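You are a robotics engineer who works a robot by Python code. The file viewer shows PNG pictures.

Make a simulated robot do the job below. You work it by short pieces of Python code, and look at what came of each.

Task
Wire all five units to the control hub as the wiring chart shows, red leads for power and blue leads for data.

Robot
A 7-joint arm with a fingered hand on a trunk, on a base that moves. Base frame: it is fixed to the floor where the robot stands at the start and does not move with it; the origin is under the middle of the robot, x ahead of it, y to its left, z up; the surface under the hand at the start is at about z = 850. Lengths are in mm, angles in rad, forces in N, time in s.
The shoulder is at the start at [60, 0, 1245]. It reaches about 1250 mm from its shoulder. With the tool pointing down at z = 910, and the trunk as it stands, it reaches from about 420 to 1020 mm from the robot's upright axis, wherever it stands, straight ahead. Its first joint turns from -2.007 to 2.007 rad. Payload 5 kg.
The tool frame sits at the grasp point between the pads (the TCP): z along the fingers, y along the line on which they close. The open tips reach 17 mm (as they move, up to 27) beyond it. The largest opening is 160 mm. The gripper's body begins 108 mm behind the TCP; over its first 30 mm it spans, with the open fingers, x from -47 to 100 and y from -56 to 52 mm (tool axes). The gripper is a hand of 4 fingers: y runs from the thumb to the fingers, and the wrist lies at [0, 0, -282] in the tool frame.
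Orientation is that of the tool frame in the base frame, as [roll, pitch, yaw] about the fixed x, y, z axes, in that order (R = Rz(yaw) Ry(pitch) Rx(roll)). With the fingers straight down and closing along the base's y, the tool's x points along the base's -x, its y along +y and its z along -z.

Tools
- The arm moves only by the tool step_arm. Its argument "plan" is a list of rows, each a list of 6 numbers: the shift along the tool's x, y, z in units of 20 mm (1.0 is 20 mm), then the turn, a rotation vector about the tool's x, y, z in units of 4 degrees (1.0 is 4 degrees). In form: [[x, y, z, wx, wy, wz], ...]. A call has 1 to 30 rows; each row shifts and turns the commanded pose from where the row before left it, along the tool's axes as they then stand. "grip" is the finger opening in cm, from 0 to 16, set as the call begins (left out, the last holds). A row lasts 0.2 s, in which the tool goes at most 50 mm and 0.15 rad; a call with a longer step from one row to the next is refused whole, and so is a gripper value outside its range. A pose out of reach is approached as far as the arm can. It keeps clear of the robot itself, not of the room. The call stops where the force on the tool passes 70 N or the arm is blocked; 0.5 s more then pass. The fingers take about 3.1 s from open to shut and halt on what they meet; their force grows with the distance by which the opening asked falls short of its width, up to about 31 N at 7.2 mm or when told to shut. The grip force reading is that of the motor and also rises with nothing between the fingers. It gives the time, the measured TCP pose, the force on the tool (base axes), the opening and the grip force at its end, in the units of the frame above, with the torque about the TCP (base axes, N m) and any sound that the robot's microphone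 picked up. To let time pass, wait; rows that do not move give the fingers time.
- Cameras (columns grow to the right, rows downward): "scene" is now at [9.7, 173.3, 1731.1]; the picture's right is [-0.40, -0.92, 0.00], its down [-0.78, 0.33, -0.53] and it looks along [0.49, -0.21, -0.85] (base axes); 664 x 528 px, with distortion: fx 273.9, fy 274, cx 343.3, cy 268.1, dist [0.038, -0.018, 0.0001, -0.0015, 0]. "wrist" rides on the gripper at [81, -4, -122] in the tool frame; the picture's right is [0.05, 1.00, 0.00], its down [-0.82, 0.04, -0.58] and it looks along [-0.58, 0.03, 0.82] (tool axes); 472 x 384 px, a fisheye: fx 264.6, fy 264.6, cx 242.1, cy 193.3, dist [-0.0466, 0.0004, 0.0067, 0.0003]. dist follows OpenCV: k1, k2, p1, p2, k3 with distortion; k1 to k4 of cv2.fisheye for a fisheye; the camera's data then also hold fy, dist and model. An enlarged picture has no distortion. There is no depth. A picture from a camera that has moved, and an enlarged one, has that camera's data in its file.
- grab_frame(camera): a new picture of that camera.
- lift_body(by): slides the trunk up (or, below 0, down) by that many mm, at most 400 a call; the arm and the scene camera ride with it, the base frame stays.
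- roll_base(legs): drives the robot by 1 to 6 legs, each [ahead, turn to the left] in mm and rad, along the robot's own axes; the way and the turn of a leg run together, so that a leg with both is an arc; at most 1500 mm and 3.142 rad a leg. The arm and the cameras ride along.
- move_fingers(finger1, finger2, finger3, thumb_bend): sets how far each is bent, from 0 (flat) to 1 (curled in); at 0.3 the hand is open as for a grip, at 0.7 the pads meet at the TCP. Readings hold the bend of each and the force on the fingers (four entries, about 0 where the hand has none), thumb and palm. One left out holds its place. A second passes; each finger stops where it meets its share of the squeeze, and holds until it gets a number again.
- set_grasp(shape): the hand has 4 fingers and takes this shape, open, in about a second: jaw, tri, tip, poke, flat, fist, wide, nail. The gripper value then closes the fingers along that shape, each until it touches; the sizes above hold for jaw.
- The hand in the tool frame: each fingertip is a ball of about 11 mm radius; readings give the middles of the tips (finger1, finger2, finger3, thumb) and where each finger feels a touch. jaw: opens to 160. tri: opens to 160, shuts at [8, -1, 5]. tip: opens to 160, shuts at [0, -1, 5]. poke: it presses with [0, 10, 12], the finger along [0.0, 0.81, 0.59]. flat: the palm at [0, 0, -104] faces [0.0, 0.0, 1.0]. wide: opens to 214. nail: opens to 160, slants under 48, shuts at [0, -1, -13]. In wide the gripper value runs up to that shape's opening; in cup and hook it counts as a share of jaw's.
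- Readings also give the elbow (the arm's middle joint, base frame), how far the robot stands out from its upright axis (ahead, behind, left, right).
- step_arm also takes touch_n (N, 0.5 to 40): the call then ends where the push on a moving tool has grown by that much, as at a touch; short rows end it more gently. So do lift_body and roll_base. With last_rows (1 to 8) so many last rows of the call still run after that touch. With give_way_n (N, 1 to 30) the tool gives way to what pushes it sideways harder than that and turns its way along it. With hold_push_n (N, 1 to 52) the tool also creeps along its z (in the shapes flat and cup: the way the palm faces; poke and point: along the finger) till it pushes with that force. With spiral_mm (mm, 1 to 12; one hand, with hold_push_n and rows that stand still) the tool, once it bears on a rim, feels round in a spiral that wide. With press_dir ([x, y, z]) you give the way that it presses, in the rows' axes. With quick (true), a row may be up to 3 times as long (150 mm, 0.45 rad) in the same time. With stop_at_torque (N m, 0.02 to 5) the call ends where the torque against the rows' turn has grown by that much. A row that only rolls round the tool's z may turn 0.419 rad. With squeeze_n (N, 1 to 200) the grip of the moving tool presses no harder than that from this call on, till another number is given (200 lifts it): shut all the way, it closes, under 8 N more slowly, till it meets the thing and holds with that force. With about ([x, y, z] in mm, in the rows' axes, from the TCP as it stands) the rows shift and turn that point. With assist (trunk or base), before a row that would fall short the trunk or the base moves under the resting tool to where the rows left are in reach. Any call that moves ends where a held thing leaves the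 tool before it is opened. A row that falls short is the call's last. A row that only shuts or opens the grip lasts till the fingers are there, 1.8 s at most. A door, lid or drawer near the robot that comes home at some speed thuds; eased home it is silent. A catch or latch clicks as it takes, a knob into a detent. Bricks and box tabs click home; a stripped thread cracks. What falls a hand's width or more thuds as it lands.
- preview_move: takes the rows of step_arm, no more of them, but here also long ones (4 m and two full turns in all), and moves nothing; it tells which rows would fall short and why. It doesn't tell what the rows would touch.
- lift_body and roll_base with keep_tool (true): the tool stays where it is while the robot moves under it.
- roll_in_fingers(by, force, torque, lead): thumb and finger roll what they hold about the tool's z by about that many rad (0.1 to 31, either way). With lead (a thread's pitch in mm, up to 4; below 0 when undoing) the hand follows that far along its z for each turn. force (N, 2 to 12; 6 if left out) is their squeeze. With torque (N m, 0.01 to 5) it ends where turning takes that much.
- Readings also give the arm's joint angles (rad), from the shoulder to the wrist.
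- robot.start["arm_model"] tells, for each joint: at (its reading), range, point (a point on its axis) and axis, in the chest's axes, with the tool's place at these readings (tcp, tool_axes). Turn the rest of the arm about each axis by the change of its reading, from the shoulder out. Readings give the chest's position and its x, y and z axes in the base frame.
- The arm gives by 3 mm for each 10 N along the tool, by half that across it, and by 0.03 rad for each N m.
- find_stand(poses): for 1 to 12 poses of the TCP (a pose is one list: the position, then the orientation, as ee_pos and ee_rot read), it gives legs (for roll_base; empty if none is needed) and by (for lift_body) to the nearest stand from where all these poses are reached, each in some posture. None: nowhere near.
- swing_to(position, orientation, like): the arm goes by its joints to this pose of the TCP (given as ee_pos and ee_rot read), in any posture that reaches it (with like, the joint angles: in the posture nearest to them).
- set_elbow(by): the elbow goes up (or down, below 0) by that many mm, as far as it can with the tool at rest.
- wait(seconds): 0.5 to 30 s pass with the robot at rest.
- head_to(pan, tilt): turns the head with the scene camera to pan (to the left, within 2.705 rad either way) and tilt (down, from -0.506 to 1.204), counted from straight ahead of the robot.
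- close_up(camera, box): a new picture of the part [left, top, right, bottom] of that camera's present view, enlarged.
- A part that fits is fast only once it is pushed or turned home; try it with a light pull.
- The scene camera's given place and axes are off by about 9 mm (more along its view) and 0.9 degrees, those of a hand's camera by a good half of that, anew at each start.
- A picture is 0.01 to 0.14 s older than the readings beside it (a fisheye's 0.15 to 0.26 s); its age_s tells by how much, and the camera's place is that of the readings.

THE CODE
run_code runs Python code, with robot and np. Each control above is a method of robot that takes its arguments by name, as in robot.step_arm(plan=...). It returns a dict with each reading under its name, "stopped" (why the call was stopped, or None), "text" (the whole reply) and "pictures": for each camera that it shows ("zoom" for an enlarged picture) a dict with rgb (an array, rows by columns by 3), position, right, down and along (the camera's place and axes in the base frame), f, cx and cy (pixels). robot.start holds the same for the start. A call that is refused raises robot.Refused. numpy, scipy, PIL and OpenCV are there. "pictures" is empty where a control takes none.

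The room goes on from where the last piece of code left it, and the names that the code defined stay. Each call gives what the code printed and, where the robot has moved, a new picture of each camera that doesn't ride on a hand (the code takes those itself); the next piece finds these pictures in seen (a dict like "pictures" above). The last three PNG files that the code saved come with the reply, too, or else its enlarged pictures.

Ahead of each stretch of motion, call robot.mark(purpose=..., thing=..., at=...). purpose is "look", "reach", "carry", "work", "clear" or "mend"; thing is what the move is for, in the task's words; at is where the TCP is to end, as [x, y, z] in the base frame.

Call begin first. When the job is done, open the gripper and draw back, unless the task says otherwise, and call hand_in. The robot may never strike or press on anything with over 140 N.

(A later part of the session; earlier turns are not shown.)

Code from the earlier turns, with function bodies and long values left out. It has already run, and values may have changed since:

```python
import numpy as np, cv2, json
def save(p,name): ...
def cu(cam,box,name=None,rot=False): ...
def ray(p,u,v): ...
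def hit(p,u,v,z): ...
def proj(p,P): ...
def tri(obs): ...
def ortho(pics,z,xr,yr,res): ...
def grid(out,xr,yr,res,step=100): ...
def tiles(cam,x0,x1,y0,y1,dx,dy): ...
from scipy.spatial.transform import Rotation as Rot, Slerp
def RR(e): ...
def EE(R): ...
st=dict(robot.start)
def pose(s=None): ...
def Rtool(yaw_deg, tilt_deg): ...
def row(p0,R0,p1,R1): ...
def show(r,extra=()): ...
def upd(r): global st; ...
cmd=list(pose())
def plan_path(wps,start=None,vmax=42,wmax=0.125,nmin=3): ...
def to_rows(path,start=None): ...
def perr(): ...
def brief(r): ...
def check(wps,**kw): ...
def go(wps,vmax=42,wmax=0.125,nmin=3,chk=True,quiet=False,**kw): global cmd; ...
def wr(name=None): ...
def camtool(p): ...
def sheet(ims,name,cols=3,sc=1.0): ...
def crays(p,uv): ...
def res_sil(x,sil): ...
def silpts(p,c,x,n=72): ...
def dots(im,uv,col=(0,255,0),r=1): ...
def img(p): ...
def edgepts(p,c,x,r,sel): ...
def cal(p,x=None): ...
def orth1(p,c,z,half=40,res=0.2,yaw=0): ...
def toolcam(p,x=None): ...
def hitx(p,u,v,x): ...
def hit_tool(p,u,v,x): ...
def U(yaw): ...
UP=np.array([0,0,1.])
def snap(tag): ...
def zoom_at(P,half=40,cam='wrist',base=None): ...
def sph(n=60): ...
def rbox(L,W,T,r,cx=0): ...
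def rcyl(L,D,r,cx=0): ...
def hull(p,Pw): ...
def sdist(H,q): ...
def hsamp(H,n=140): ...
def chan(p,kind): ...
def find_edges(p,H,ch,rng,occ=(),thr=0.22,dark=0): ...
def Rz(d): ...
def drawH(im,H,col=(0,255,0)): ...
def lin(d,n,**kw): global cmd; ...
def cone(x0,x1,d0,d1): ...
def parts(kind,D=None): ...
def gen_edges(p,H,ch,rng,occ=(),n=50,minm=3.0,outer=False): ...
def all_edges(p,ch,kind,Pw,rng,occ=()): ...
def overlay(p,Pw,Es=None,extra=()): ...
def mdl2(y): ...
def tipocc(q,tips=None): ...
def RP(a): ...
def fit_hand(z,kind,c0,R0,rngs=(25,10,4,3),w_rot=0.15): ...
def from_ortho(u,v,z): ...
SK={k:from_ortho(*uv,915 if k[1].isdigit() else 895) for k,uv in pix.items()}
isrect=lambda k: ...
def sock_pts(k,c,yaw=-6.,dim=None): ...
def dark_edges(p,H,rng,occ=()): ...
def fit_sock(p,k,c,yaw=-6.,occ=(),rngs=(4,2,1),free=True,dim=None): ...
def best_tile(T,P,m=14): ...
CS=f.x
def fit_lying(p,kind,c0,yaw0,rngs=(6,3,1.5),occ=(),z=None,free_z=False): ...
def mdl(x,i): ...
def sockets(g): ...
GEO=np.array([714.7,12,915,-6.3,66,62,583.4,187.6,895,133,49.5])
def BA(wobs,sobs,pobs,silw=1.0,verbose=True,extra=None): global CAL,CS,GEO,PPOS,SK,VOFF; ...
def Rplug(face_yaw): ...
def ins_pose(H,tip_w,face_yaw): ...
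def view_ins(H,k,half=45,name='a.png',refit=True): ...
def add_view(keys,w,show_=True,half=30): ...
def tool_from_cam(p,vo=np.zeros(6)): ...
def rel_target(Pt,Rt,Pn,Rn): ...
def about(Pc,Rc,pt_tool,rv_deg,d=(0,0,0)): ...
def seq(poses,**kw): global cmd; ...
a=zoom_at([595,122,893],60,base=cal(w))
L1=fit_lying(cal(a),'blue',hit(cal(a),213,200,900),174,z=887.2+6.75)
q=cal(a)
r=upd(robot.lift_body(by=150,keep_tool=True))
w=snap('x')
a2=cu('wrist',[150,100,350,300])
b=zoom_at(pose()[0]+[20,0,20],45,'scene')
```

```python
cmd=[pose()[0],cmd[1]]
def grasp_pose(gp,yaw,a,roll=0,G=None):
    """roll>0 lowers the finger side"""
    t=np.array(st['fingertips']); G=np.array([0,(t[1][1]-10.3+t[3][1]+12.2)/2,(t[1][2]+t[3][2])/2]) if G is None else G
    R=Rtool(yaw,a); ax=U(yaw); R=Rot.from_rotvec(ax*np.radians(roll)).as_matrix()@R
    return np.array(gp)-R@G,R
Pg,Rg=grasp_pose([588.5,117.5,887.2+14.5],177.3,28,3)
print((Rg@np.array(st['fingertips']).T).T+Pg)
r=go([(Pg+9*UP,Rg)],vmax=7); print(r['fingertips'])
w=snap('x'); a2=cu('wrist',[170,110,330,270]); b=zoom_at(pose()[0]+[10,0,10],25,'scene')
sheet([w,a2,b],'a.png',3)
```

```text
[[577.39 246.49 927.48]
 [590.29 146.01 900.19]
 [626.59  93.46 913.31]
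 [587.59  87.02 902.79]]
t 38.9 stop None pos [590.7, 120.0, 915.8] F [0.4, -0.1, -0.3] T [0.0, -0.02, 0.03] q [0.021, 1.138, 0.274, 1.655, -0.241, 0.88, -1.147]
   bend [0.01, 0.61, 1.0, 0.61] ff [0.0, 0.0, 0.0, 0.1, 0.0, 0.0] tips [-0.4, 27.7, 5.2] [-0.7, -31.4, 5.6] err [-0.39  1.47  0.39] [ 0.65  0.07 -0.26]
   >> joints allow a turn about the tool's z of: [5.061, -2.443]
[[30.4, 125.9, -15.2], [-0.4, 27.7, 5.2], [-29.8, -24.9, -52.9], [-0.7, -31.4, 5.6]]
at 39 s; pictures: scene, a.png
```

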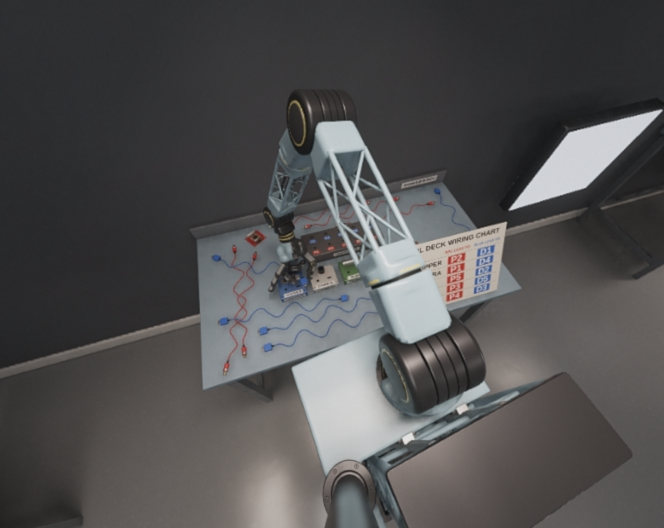

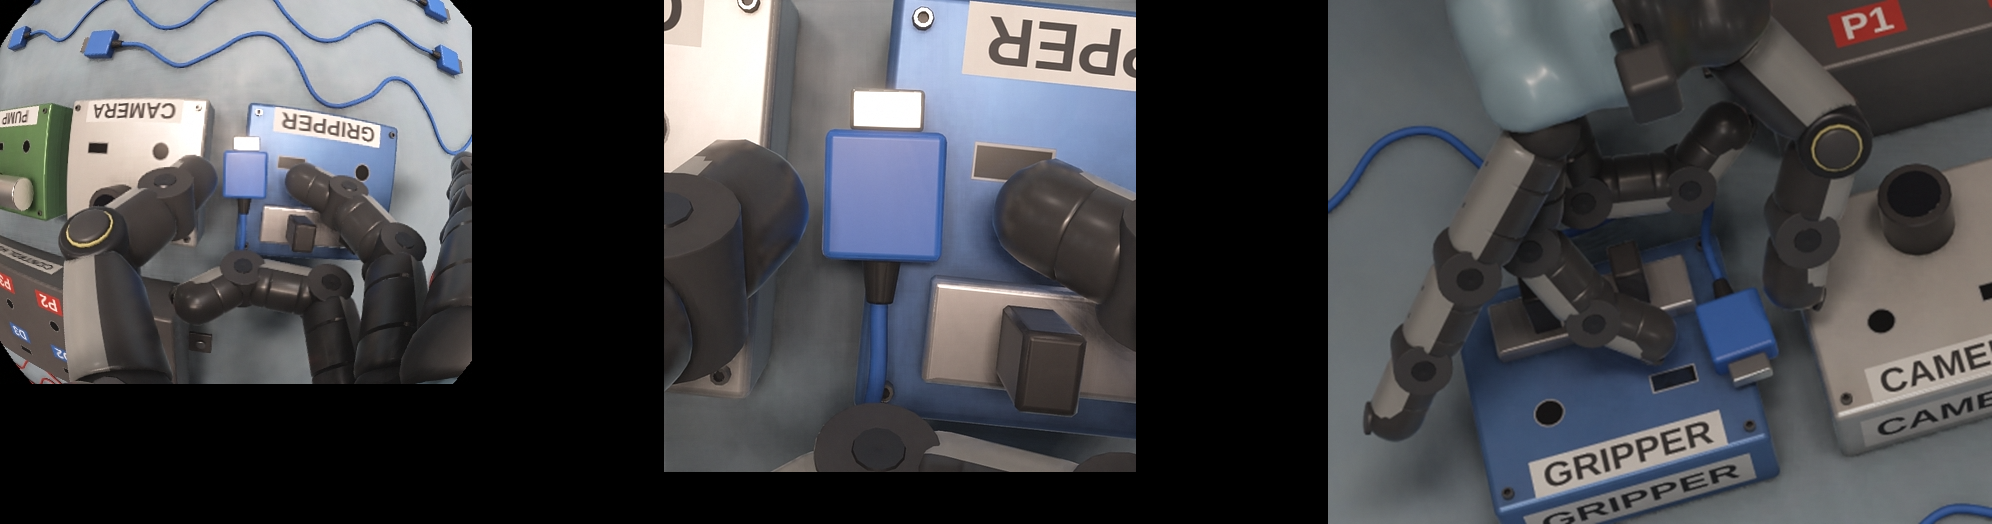

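```python
r=lin([0,0,-12],8,touch_n=1.5)
r=upd(robot.move_fingers(finger2=0.9,thumb_bend=0.9)); brief(r)
w=snap('x'); a2=cu('wrist',[170,110,330,270]); b=zoom_at(pose()[0]+[10,0,10],25,'scene')
sheet([w,a2,b],'a.png',3)
```

```text
t 41.0 stop stopped in row 8: the force on the tool changed by as much as was asked; the commanded pose now lies on the row's line, as far along as the tool got pos [591.3, 119.3, 907.1] F [0.4, 0.4, 0.4] T [0.0, -0.01, -0.01] q [0.019, 1.155, 0.272, 1.646, -0.244, 0.871, -1.147]
   bend [0.01, 0.61, 1.0, 0.61] ff [0.0, 0.6, 0.0, 0.1, 0.1, 0.0] tips [-0.4, 27.7, 5.2] [-0.7, -31.4, 5.6] err [0. 0. 0.] [ 0.65  0.07 -0.26]
   >> touch: [-, [-6.1, 27.6, 18.7], -, -]
   >> joints allow a turn about the tool's z of: [5.061, -2.443]
   >> stopped in row 8: the force on the tool changed by as much as was asked; the commanded pose now lies on the row's line, as far along as the tool got
t 42.1 stop None pos [590.2, 114.1, 907.5] F [-1.17, -5.43, 2.52] T [0.01, 0.03, -0.25] q [0.021, 1.154, 0.269, 1.646, -0.246, 0.876, -1.147]
   bend [0.01, 0.6, 1.0, 0.68] ff [0.0, 17.1, 0.1, 0.0, 27.8, 0.1] tips [0.0, 31.6, 7.4] [0.0, -4.0, -5.4] err [-1.1 -5.2  0.4] [ 0.36  0.32 -0.28]
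   >> touch: [-, [-2.3, 24.3, 11.7], -, [-7.0, -2.5, 7.6]]
at 42 s; pictures: scene, a.png
```

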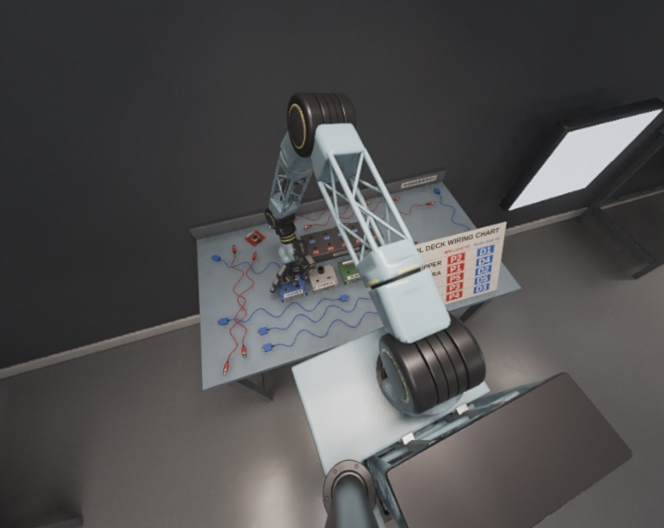

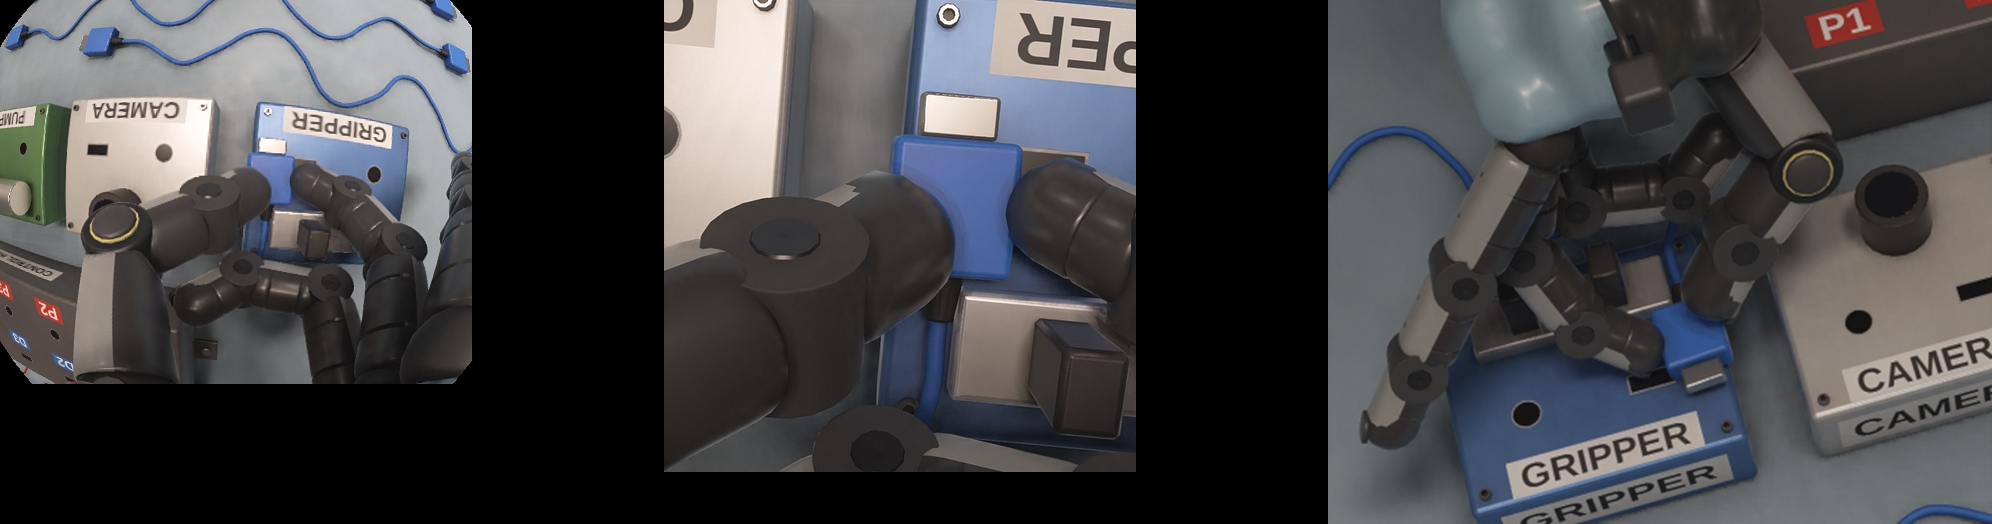

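```python
r=upd(robot.move_fingers(finger2=0.61,thumb_bend=0.61)); brief(r)
w=snap('x'); a2=cu('wrist',[170,110,330,270]); b=zoom_at(pose()[0]+[10,0,10],25,'scene')
sheet([w,a2,b],'a.png',3)
```

```text
t 43.4 stop None pos [591.5, 119.4, 906.8] F [-0.73, -2.07, 1.36] T [0.05, 0.03, -0.02] q [0.016, 1.155, 0.271, 1.642, -0.246, 0.874, -1.147]
   bend [0.01, 0.61, 1.0, 0.61] ff [0.1, 1.3, 0.0, 0.0, 0.1, 0.0] tips [0.0, 27.7, 6.0] [-0.6, -28.8, 2.9] err [ 0.2  0.1 -0.3] [0.4  0.2  0.04]
   >> touch: [-, [-5.8, 26.8, 18.8], -, -]
at 43 s; pictures: scene, a.png
```

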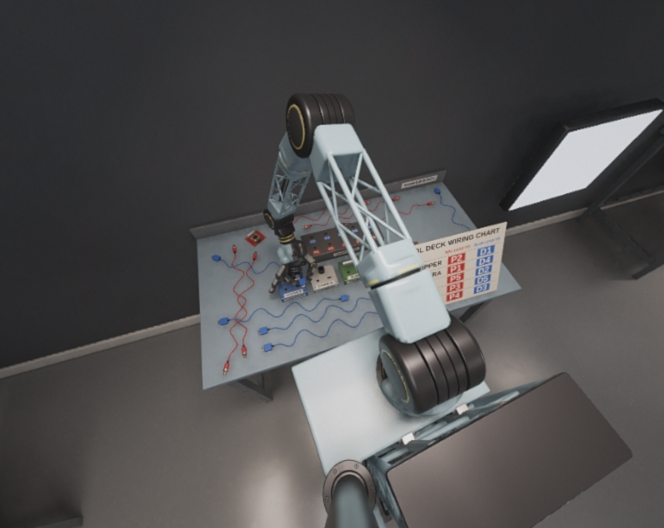

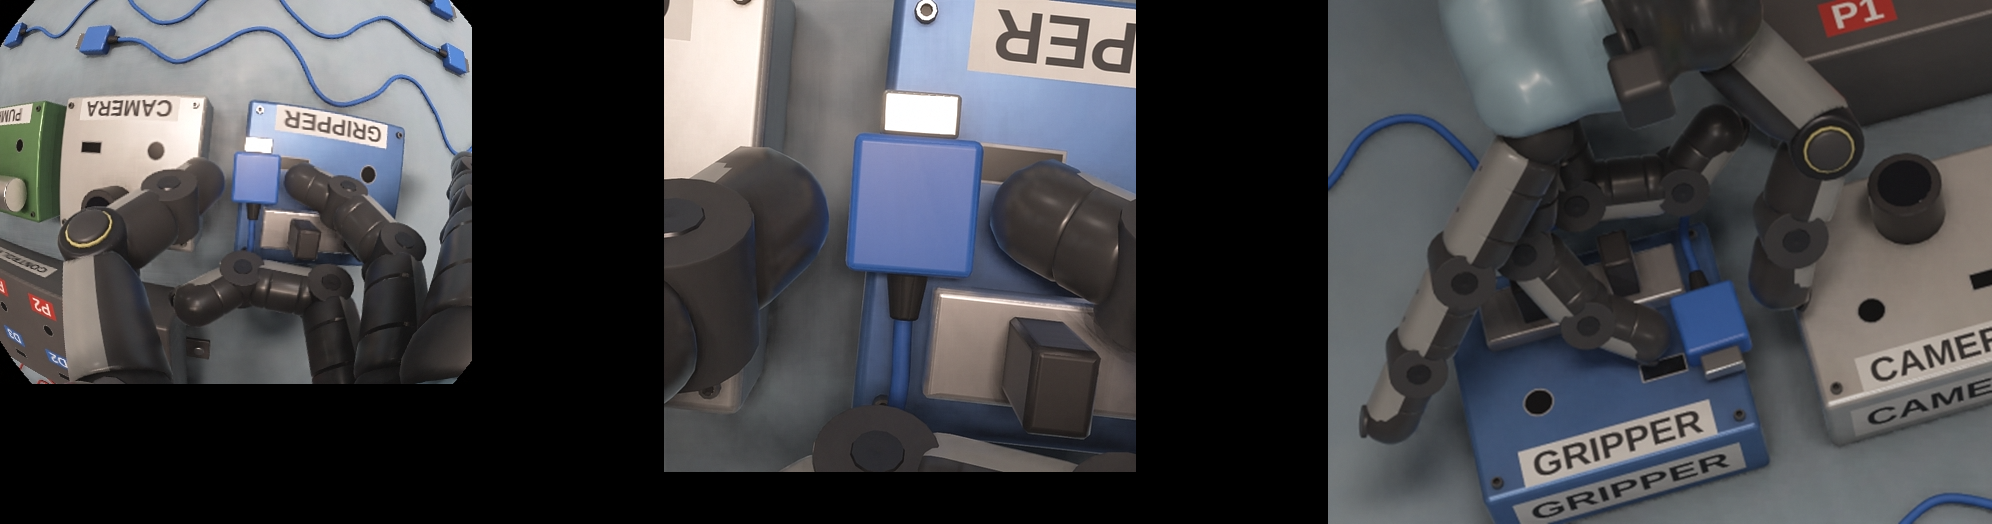

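```python
r=lin([0,0.5,1.2],1)
r=upd(robot.move_fingers(finger2=0.71,thumb_bend=0.71)); brief(r)
w=snap('x'); a2=cu('wrist',[170,110,330,270])
print(r['finger forces'])
if min(r['finger forces'][1],r['finger forces'][4])>1.5:
    r=lin([-19,6,0.5],4)
w=snap('x'); a3=cu('wrist',[170,110,330,270]); b=zoom_at(pose()[0]+[10,0,10],25,'scene')
sheet([a2,a3,b],'a.png',3)
```

```text
t 44.1 stop None pos [590.3, 120.3, 907.3] F [-0.6, -0.8, -0.7] T [0.0, -0.01, -0.01] q [0.016, 1.154, 0.271, 1.644, -0.246, 0.876, -1.147]
   bend [0.01, 0.6, 1.0, 0.61] ff [0.0, 0.0, 0.1, 0.0, 0.0, 0.0] tips [0.5, 31.0, 5.9] [0.6, -30.2, 3.9] err [-1.   0.5 -1. ] [0.4  0.2  0.04]
   >> joints allow a turn about the tool's z of: [5.061, -2.443]
t 45.4 stop None pos [591.5, 116.3, 911.3] F [-0.04, -3.04, 4.13] T [-0.09, 0.0, -0.06] q [0.017, 1.148, 0.269, 1.644, -0.248, 0.881, -1.145]
   bend [0.01, 0.61, 1.0, 0.74] ff [0.0, 12.0, 0.0, 0.1, 29.9, 0.1] tips [0.2, 26.6, 9.9] [0.1, -5.1, 0.4] err [ 0.2 -3.5  3. ] [ 0.21  0.33 -0.02]
   >> touch: [-, [-0.9, 19.9, 11.0], -, [-3.0, -4.4, 13.6]]
[0.0, 12.0, 0.0, 0.1, 29.9, 0.1]
t 46.4 stop stopped in row 3: the held thing left the tool; the commanded pose is now the measured one pos [585.0, 115.5, 910.7] F [-2.2, -11.7, 10.1] T [-0.31, 0.08, 0.03] q [0.014, 1.145, 0.265, 1.662, -0.25, 0.873, -1.138]
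   bend [0.01, 0.67, 1.0, 0.69] ff [0.0, 10.8, 0.0, 0.1, 23.0, 0.0] tips [0.7, 16.3, 7.6] [0.3, -13.4, 4.1] err [0. 0. 0.] [-0.09  0.41 -0.03]
   >> touch: [-, [-2.2, 9.1, 10.7], -, [-3.8, -15.9, 17.7]]
   >> joints allow a turn about the tool's z of: [5.061, -2.443]
   >> stopped in row 3: the held thing left the tool; the commanded pose is now the measured one
at 47 s; pictures: scene, a.png
```

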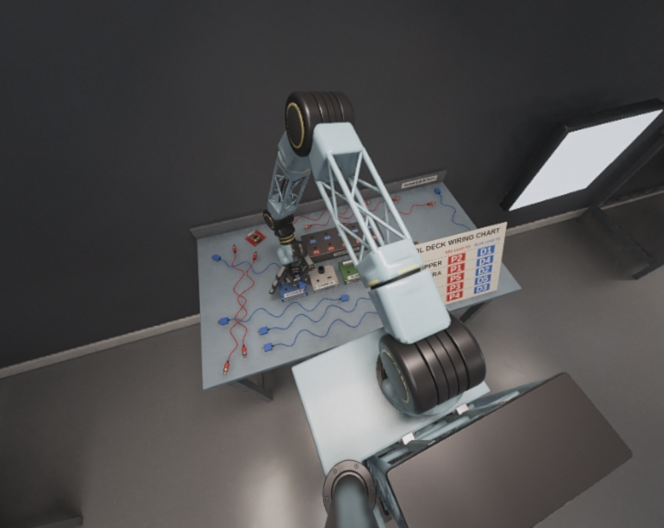

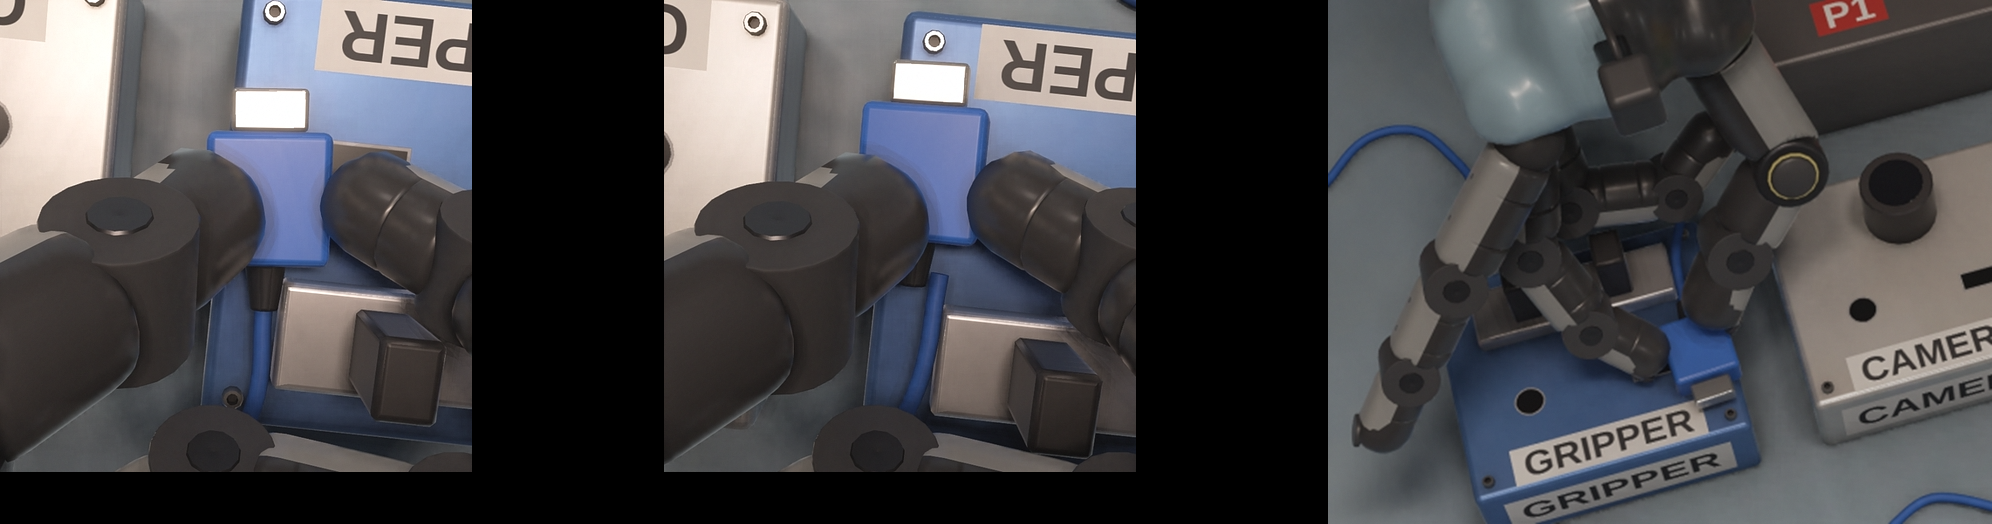

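```python
r=upd(robot.move_fingers(finger2=0.6,thumb_bend=0.58)); brief(r)
w=snap('x'); a2=cu('wrist',[170,110,330,270]); b=zoom_at(pose()[0]+[10,0,10],25,'scene')
sheet([w,a2,b],'a.png',3)
```

```text
t 48.2 stop None pos [583.5, 120.9, 907.6] F [0.21, -0.94, 3.55] T [0.0, 0.03, 0.02] q [0.014, 1.148, 0.271, 1.66, -0.246, 0.864, -1.141]
   bend [0.01, 0.6, 1.0, 0.56] ff [0.0, 0.0, 0.1, 0.0, 0.1, 0.1] tips [0.1, 31.4, 6.5] [0.0, -38.0, 3.1] err [-1.5  5.4 -3.1] [0.4  0.15 0.04]
at 48 s; pictures: scene, a.png
```

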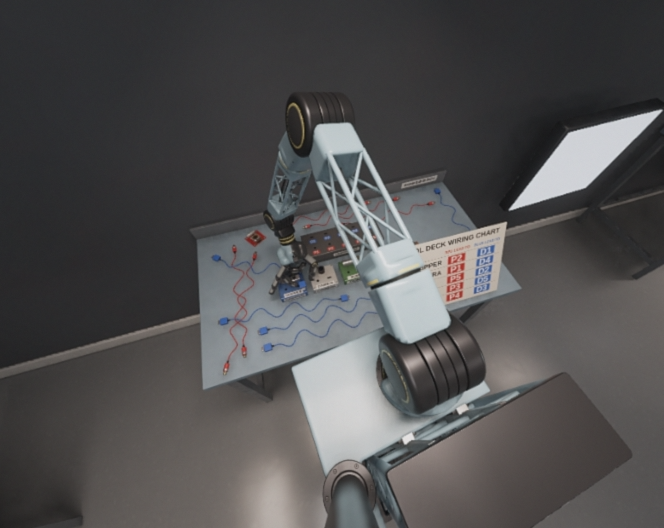

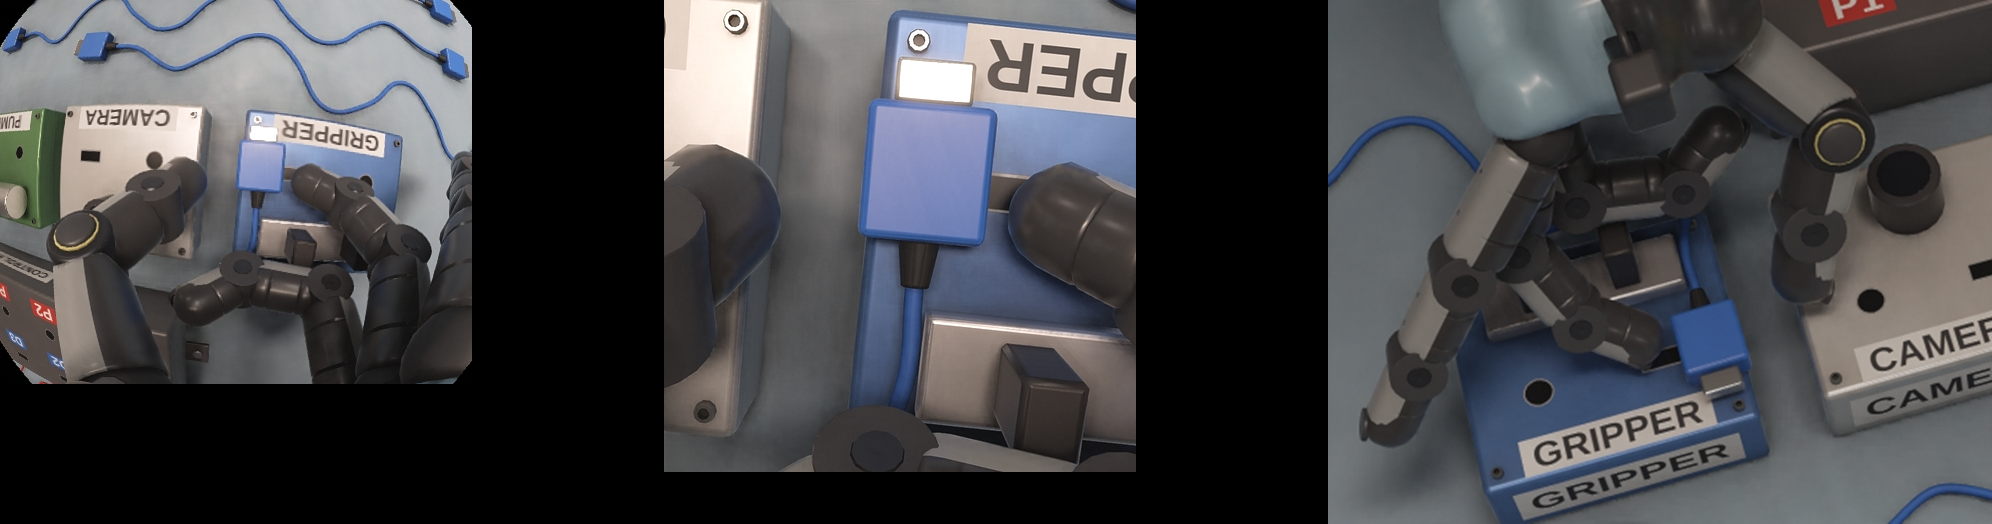

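```python
L1=fit_lying(cal(a2),'blue',hit(cal(a2),263,172,900),176,z=887.2+6.6); print(L1['c'],L1['yaw'],L1['rms'])
cmd=[pose()[0],cmd[1]]
r=go([(cmd[0]+[-4,2,52],Rtool(176,32))],vmax=15)
r=go([(L1['c']+[8,0,68],Rtool(L1['yaw'],49))],vmax=15,wmax=0.035,grip=3.4)
print(r['shape'],r['opening'],r['fingertips'])
w=snap('x'); a2=cu('wrist',[170,110,330,270]); b=zoom_at(pose()[0]+[10,30,10],35,'scene')
sheet([w,a2,b],'a.png',3)
```

```text
[574.62 126.41 893.8 ] 174.40526997520965 0.2721217835498939
t 49.7 stop None pos [581.1, 122.2, 958.9] F [0.9, -0.5, 0.1] T [0.0, 0.0, -0.01] q [0.075, 1.094, 0.325, 1.669, -0.195, 0.976, -1.185]
   bend [0.01, 0.6, 1.0, 0.57] ff [0.0, 0.1, 0.0, 0.0, 0.0, 0.1] tips [0.1, 31.4, 6.5] [-0.5, -38.8, 5.0] err [ 1.6 -0.7 -0.7] [ 0.34  0.24 -0.02]
   >> joints allow a turn about the tool's z of: [5.061, -2.443]
t 52.2 stop None pos [584.4, 125.9, 961.5] F [0.2, -1.0, 0.1] T [0.02, -0.02, 0.02] q [0.084, 1.253, 0.344, 1.421, -0.122, 1.344, -1.218]
   bend [0.01, 0.62, 0.01, 0.62] ff [0.0, 0.0, 0.0, 0.0, 0.1, 0.0] tips [-0.1, 28.2, 6.5] [0.0, -29.1, 4.4] err [ 1.78 -0.51 -0.3 ] [0.21 0.03 0.22]
   >> joints allow a turn about the tool's z of: [5.061, -2.443]
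tip 34.2 [[30.4, 125.9, -15.2], [-0.1, 28.2, 6.5], [-30.0, 124.4, -14.7], [0.0, -29.1, 4.4]]
at 52 s; pictures: scene, a.png
```

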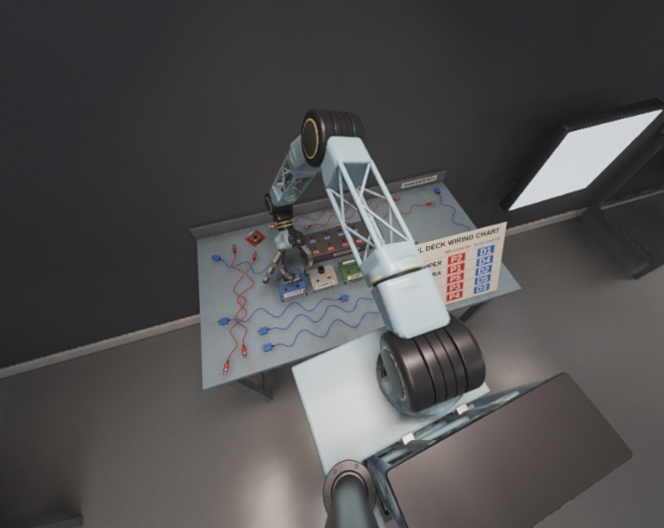

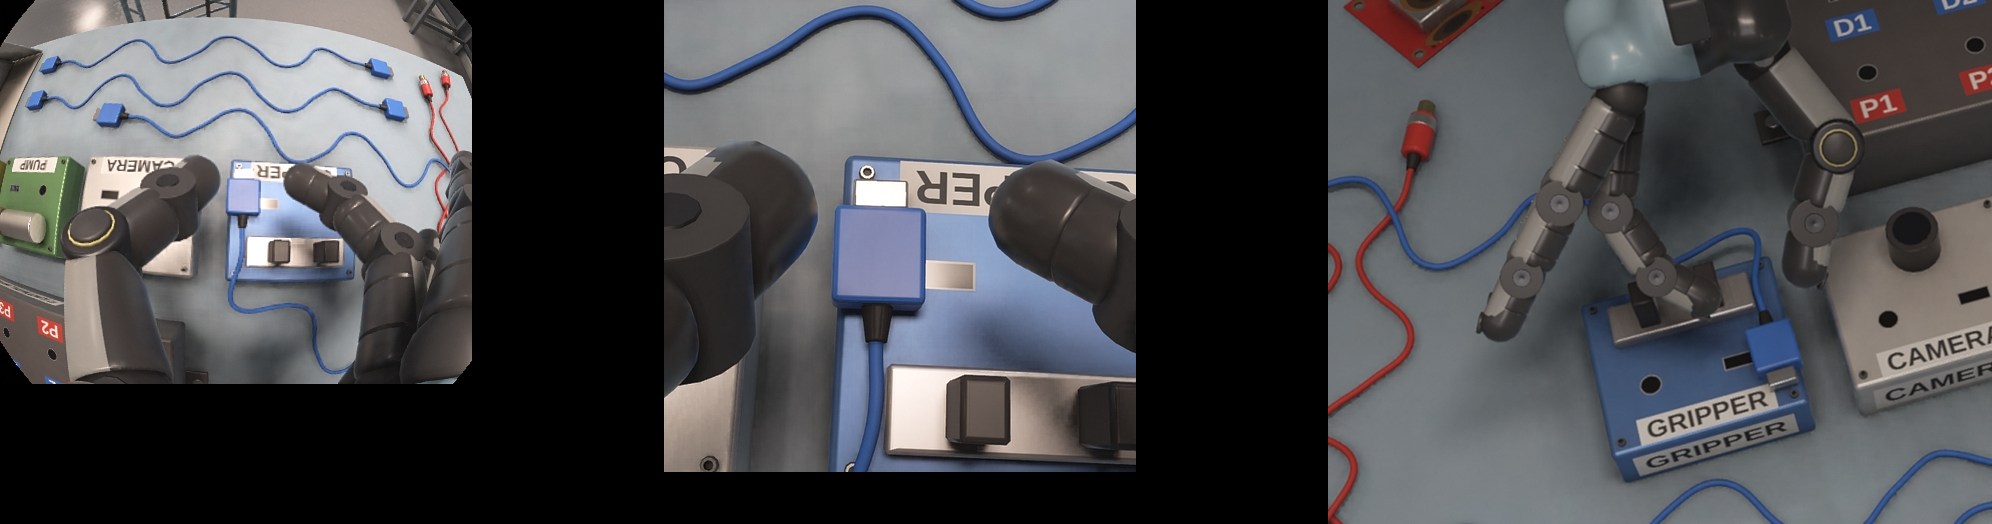

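```python
def tipsw():
    P,R=pose(); return (R@np.array(st['fingertips']).T).T+P
Pg,Rg=grasp_pose(L1['c']*[1,1,0]-4*U(L1['yaw'])+[0,0,887.2+12.8],L1['yaw'],49,-2.2)
r=go([(Pg+8*UP,Rg)],vmax=14); print(tipsw())
w=snap('x'); a2=zoom_at(L1['c'],50,base=cal(w)); b=zoom_at(pose()[0]+[10,30,10],35,'scene')
L2=fit_lying(cal(a2),'blue',L1['c'],L1['yaw'],z=887.2+6.6); Pt,Rt=tool_from_cam(w); print(L2['c'],L2['yaw'],'plug in tool',Rt.T@(L2['c']-Pt))
sheet([L2['im'],cu('wrist',[170,110,330,270]),b],'a.png',3)
```

```text
t 53.6 stop None pos [584.2, 125.3, 911.1] F [0.4, -0.8, 0.2] T [0.02, 0.04, 0.0] q [0.093, 1.344, 0.346, 1.36, -0.133, 1.316, -1.264]
   bend [0.01, 0.62, 0.01, 0.62] ff [0.0, 0.0, 0.0, 0.0, 0.0, 0.0] tips [-0.1, 28.2, 6.5] [0.0, -29.1, 4.4] err [ 1.56  0.31 -0.45] [0.43 0.19 0.15]
   >> joints allow a turn about the tool's z of: [5.061, -2.269]
[[587.72 249.8  949.74]
 [582.06 154.   908.07]
 [626.66 246.68 903.65]
 [578.13  96.81 906.91]]
[576.37 125.51 893.8 ] 174.35747387414065 plug in tool [-7.7  -0.49 18.04]
at 54 s; pictures: scene, a.png
```

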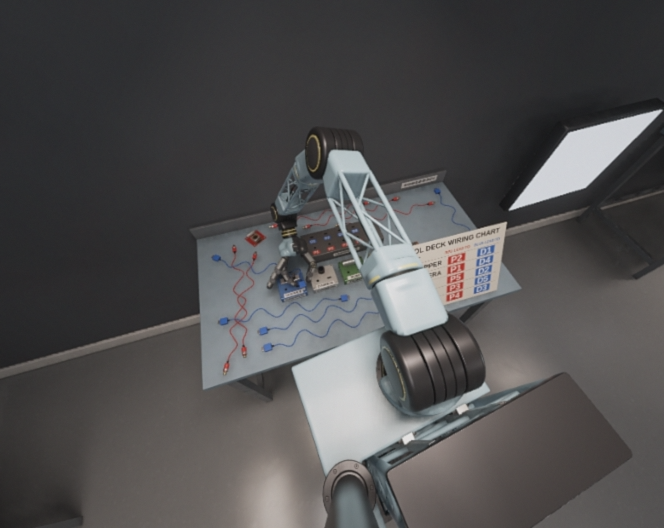

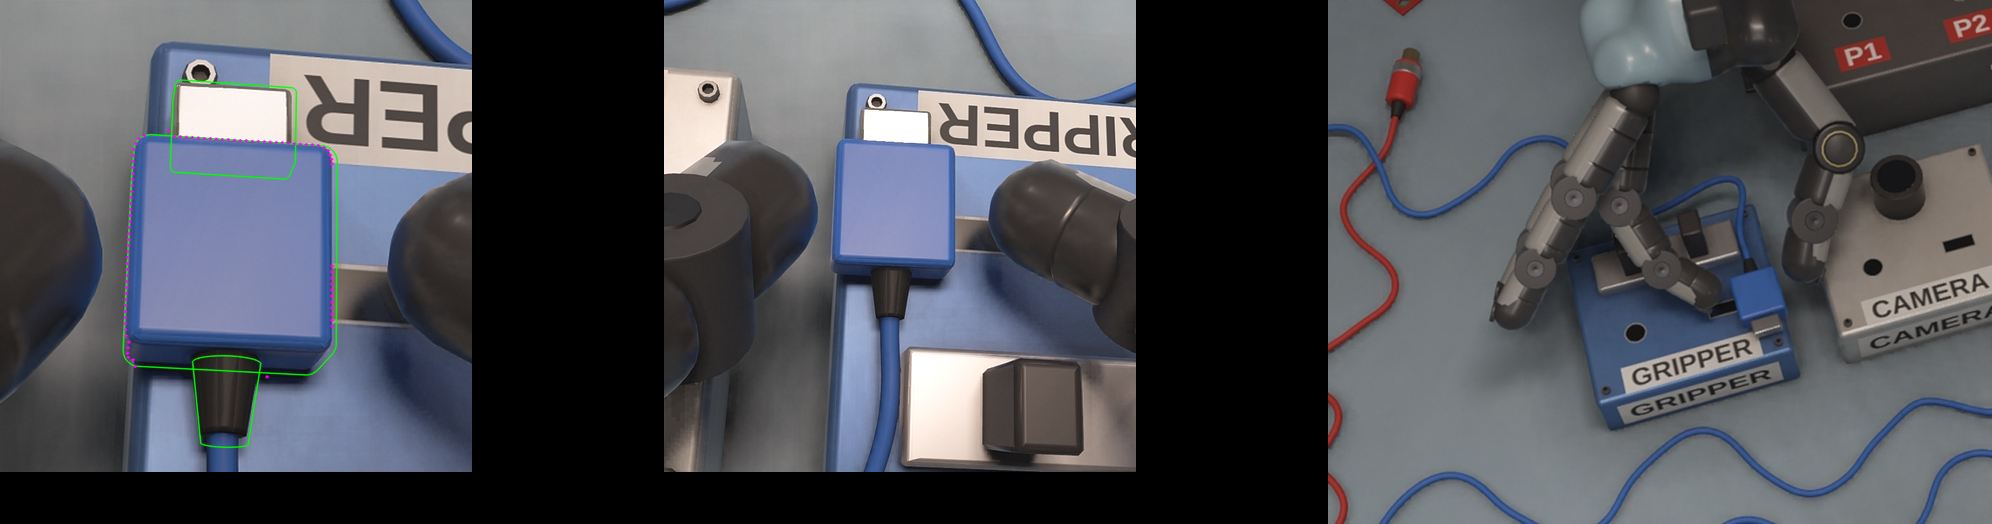

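```python
def touchdown(dz=12,lat=(0,0,0),back=0.6,tn=1.5,step=2.0):
    global cmd
    R=cmd[1]; n=int(np.ceil(dz/step)); f=lambda d:[float(v) for v in list(R.T@np.array(d,float)/20)+[0,0,0]]
    rows=[f(np.array(lat)/2*(i<2)-UP*step) for i in range(n)]+[f(UP*back)]
    r=upd(robot.step_arm(plan=rows,touch_n=tn,last_rows=1)); cmd=[pose()[0],cmd[1]]; brief(r); return r
def still(n=1,**kw):
    r=upd(robot.step_arm(plan=[[0,0,0,0,0,0]]*n,**kw)); brief(r); return r
r=touchdown(12,(0,-1.2,0)); print(tipsw())
r=still(1,grip=0,squeeze_n=18); print(r['opening'],r['grasp_force'],tipsw())
w=snap('x'); b=zoom_at(pose()[0]+[10,10,10],25,'scene')
sheet([cu('wrist',[195,128,295,228]),cu('wrist',[170,110,330,270]),b],'a.png',3)
```

```text
t 55.2 stop None pos [583.3, 124.3, 909.1] F [1.3, 0.3, -0.5] T [0.03, 0.0, 0.01] q [0.094, 1.344, 0.346, 1.361, -0.134, 1.312, -1.264]
   bend [0.01, 0.61, 0.01, 0.62] ff [0.1, 0.0, 0.0, 0.0, 0.0, 0.1] tips [-0.2, 28.1, 6.0] [0.0, -29.1, 4.4] err [0. 0. 0.] [0.46 0.19 0.16]
   >> joints allow a turn about the tool's z of: [5.061, -2.269]
   >> a touch in row 3; it went on from row 7
[[586.79 248.78 947.82]
 [581.59 152.85 906.33]
 [625.73 245.69 901.73]
 [577.24  95.81 904.89]]
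t 56.7 stop None pos [584.0, 124.6, 910.6] F [-0.12, 0.1, 1.24] T [0.03, 0.0, 0.02] q [0.094, 1.344, 0.346, 1.36, -0.134, 1.314, -1.264]
   bend [0.11, 0.69, 0.11, 0.66] ff [0.1, 3.7, 0.0, 0.0, 2.7, 0.1] tips [0.5, 15.0, 4.9] [-0.3, -18.8, 3.2] err [0.7 0.3 1.5] [0.42 0.13 0.2 ]
   >> touch: [-, [-6.0, 11.9, 13.2], -, [-7.1, -14.5, 9.1]]
   >> joints allow a turn about the tool's z of: [5.061, -2.269]
16.4 7.8 [[579.28 237.98 943.18]
 [581.41 140.03 908.46]
 [619.06 236.05 896.71]
 [580.03 106.22 907.43]]
at 57 s; pictures: scene, a.png
```

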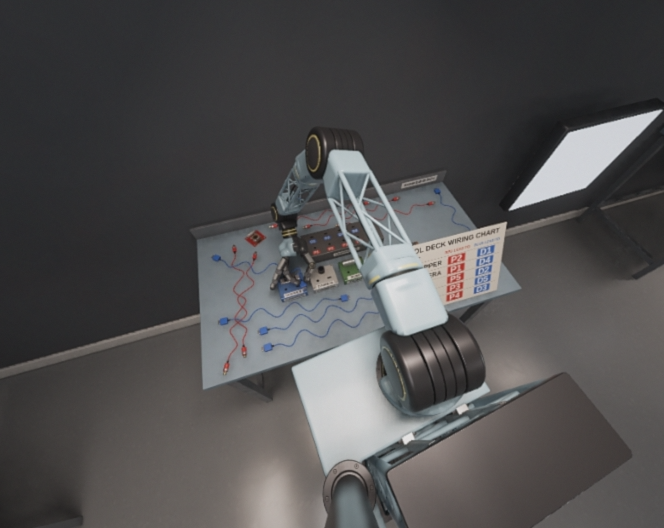

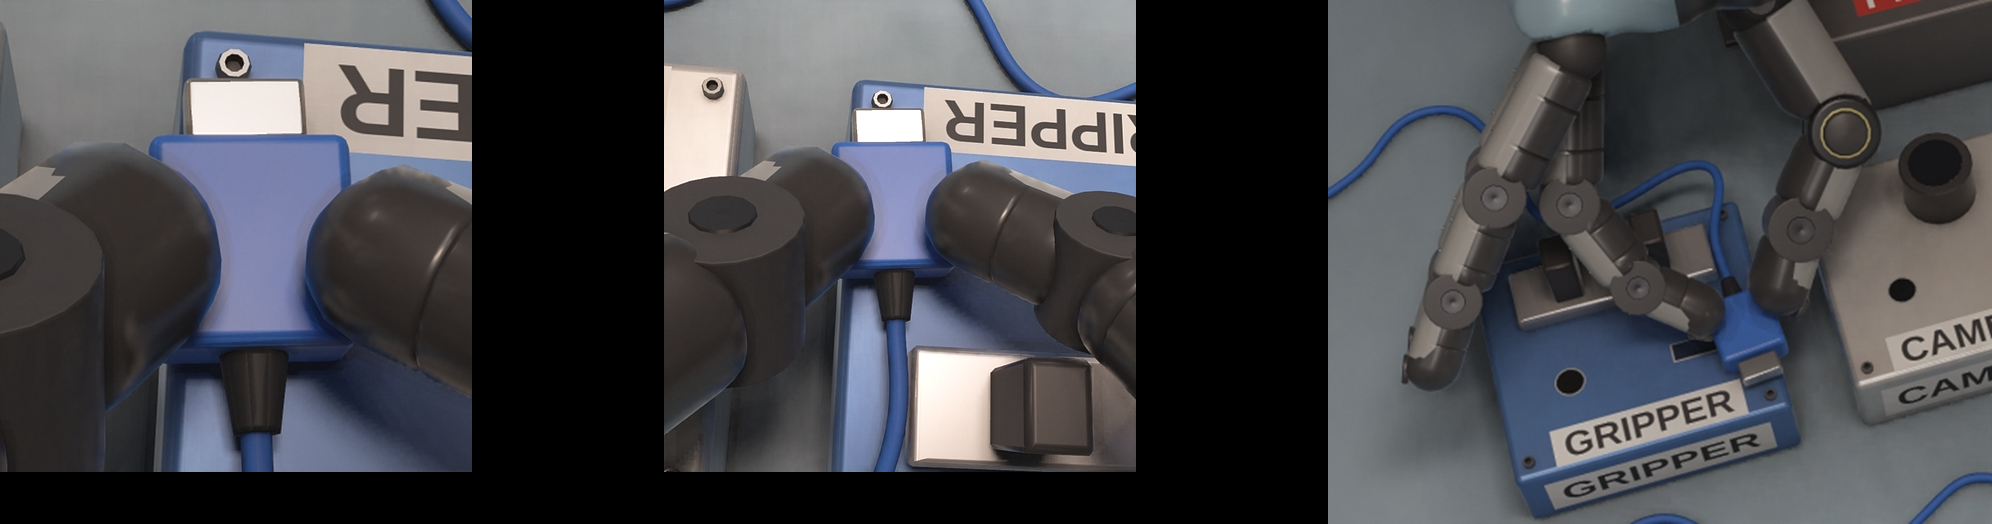

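```python
r=still(2,grip=3.4); print(r['opening'],tipsw())
w=snap('x'); pa=cu('wrist',[225,190,345,310]); pb=zoom_at([615,165,905],14,'scene')
sheet([pa,pb],'a.png',2,1.5)
```

```text
t 57.9 stop None pos [585.0, 124.1, 909.3] F [-0.38, 0.36, 1.47] T [0.02, -0.02, -0.04] q [0.093, 1.346, 0.346, 1.36, -0.134, 1.312, -1.264]
   bend [0.01, 0.62, 0.02, 0.61] ff [0.1, 0.1, 0.1, 0.0, 0.0, 0.0] tips [0.2, 27.2, 5.9] [-0.1, -30.5, 3.6] err [ 1.7 -0.2  0.2] [0.35 0.13 0.23]
   >> joints allow a turn about the tool's z of: [5.061, -2.269]
34.6 [[587.7  248.2  948.08]
 [582.98 151.75 906.8 ]
 [627.65 245.06 902.46]
 [579.51  94.12 905.52]]
at 58 s; pictures: scene, a.png
```

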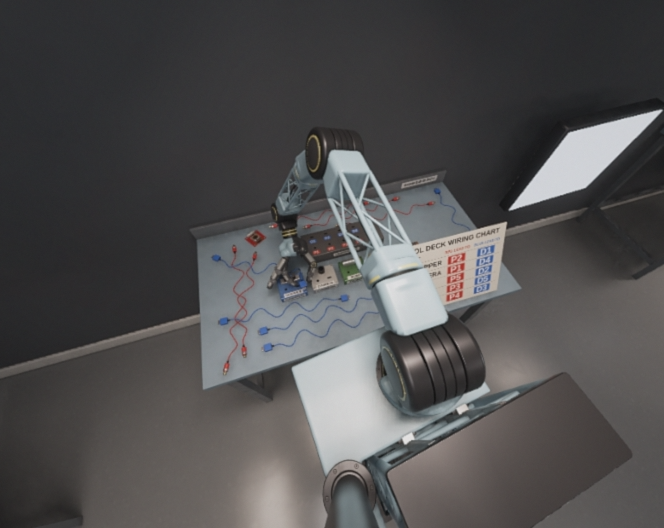

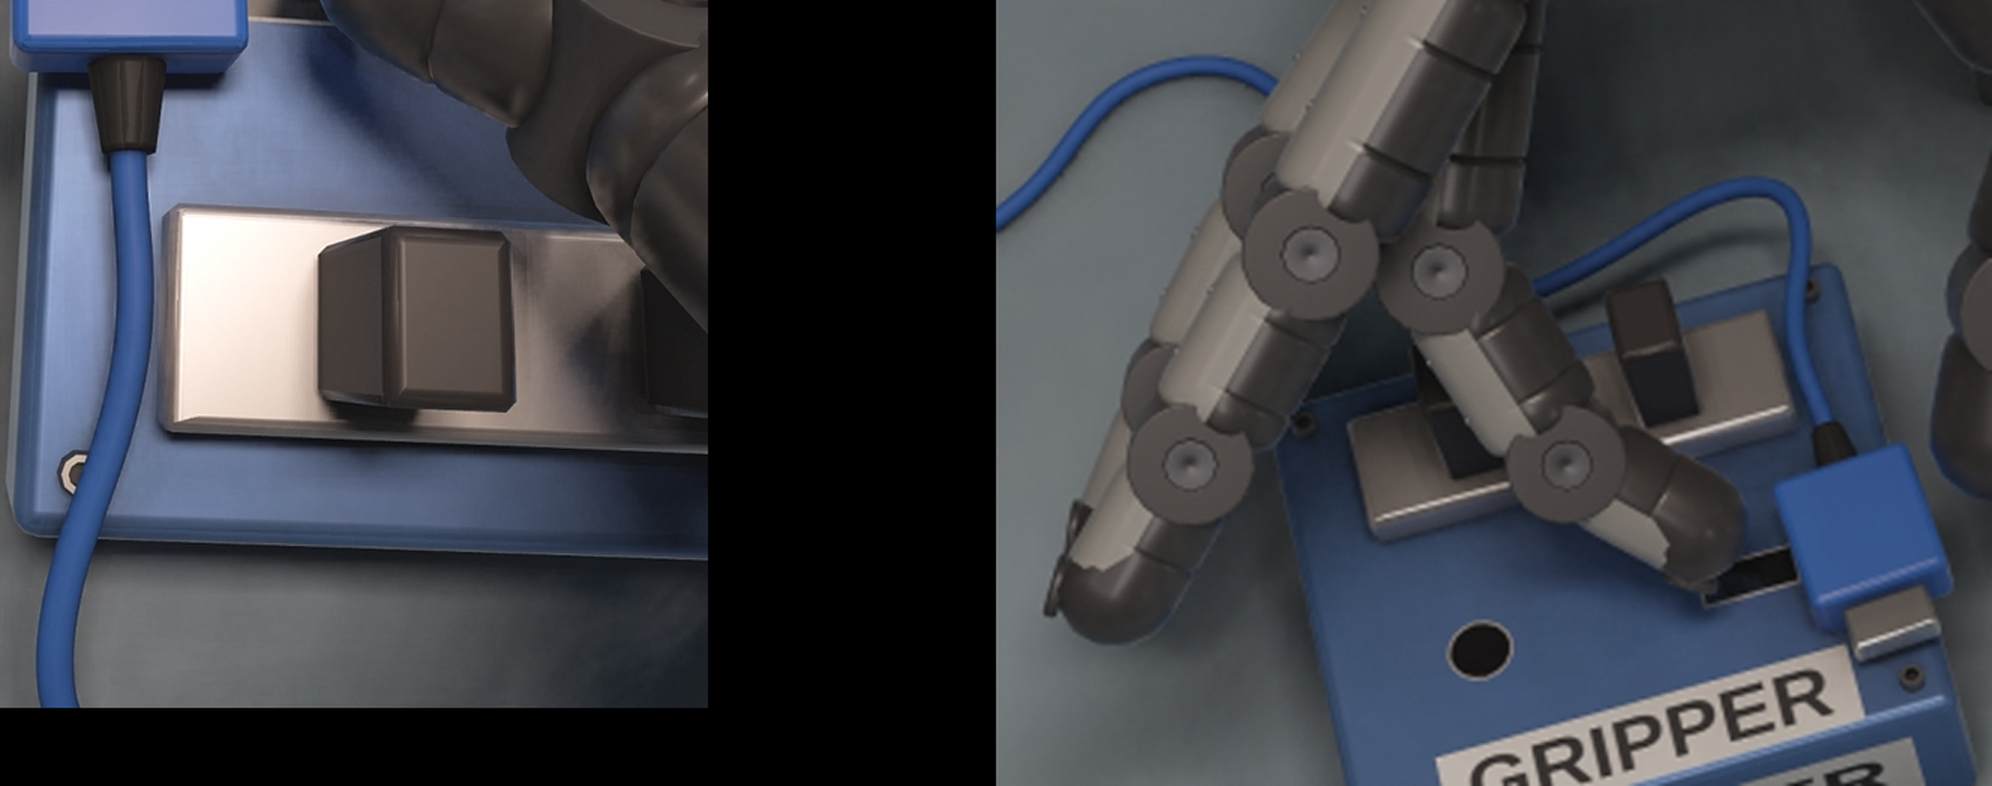

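```python
Pp,e=tri([(cal(pa),300,212),(cal(pb,CS),429,209)]); print(Pp,e)
print('plate',tri([(cal(pa),118,140),(cal(pb,CS),(1793-996)/1.5,402/1.5)]))
print('unit corner', hit(cal(pb,CS),(1272-996)/1.5,402/1.5,887.2),hit(cal(pb,CS),(1838-996)/1.5,265/1.5,887.2))
def hand_caps(P,R,tips=None):
    t=np.array(st['fingertips']) if tips is None else tips; C=[]
    def chain(base,tip,L,sgn,slant):
        dip=tip-np.array([0,-sgn*np.sin(slant),np.cos(slant)])*L[2]; v=dip-base; d=np.linalg.norm(v)
        a=(L[0]**2-L[1]**2+d*d)/(2*d); h=np.sqrt(max(L[0]**2-a*a,0)); e=v/d; n=np.array([0,e[2],-e[1]])*sgn
        return [base,base+a*e+h*n,dip,tip]
    for i in range(3):
        y,z=t[i][1],t[i][2]; b=st['bend'][i] if tips is None else None
        sl=np.radians(np.interp(-y-(0 if z>-25 or y>0 else -z),[-126,-90,-37,-27,-15,12,22,78],[-45,-5,34,39,46,72,90,123]))
        C.append((chain(np.array([t[i][0],37,-109.]),t[i],(61,41,25),1,sl),[12.5,12,11,10.5]))
    sl=np.radians(np.interp(t[3][1],[-93,-39,-29,-13],[-15,17,24,35]))
    C.append((chain(np.array([0,-40,-103.]),t[3],(52,40,26.5),-1,sl),[15,15,13.5,12.3]))
    out=[]
    for k,(J,rad) in enumerate(C):
        for j in range(3):
            for s in np.linspace(0,1,7): out.append((k,j,P+R@(J[j]*(1-s)+J[j+1]*s),rad[j]*(1-s)+rad[j+1]*s))
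    return out
def boxdist(p,c,half,yaw):
    q=np.abs(Rz(yaw).T@(p-c))-half; return np.linalg.norm(np.maximum(q,0))+min(q.max(),0)
P,R=pose(); v_=U(GEO[3]+90)
for nm,c,h in [('post1',Pp-[0,0,15],(7,5,15)),('post2',Pp+v_*34-[0,0,15],(7,5,15)),('unit',(SK['Gp']+SK['Gd'])/2+U(GEO[3])*10-[0,0,20],(48,53,20))]:
    d=[(round(boxdist(p,c,np.array(h),GEO[3])-r_,1),k,j) for k,j,p,r_ in hand_caps(P,R)]; print(nm,[min(x for x in d if x[1]==k) for k in range(4)])
```

```text
[619.5  146.94 921.16] [0.33, 0.33]
plate (array([606.06, 126.69, 895.76]), [0.37, 0.37])
unit corner [650.84 215.13 887.2 ] [635.92 108.41 887.2 ]
post1 [(np.float64(60.1), 0, 0), (np.float64(6.3), 1, 1), (np.float64(42.8), 2, 0), (np.float64(46.2), 3, 2)]
post2 [(np.float64(43.2), 0, 1), (np.float64(1.1), 1, 1), (np.float64(19.3), 2, 1), (np.float64(77.7), 3, 2)]
unit [(np.float64(55.4), 0, 2), (np.float64(9.2), 1, 2), (np.float64(16.3), 2, 2), (np.float64(17.2), 3, 2)]
at 58 s; pictures: none, as the robot has not moved
```

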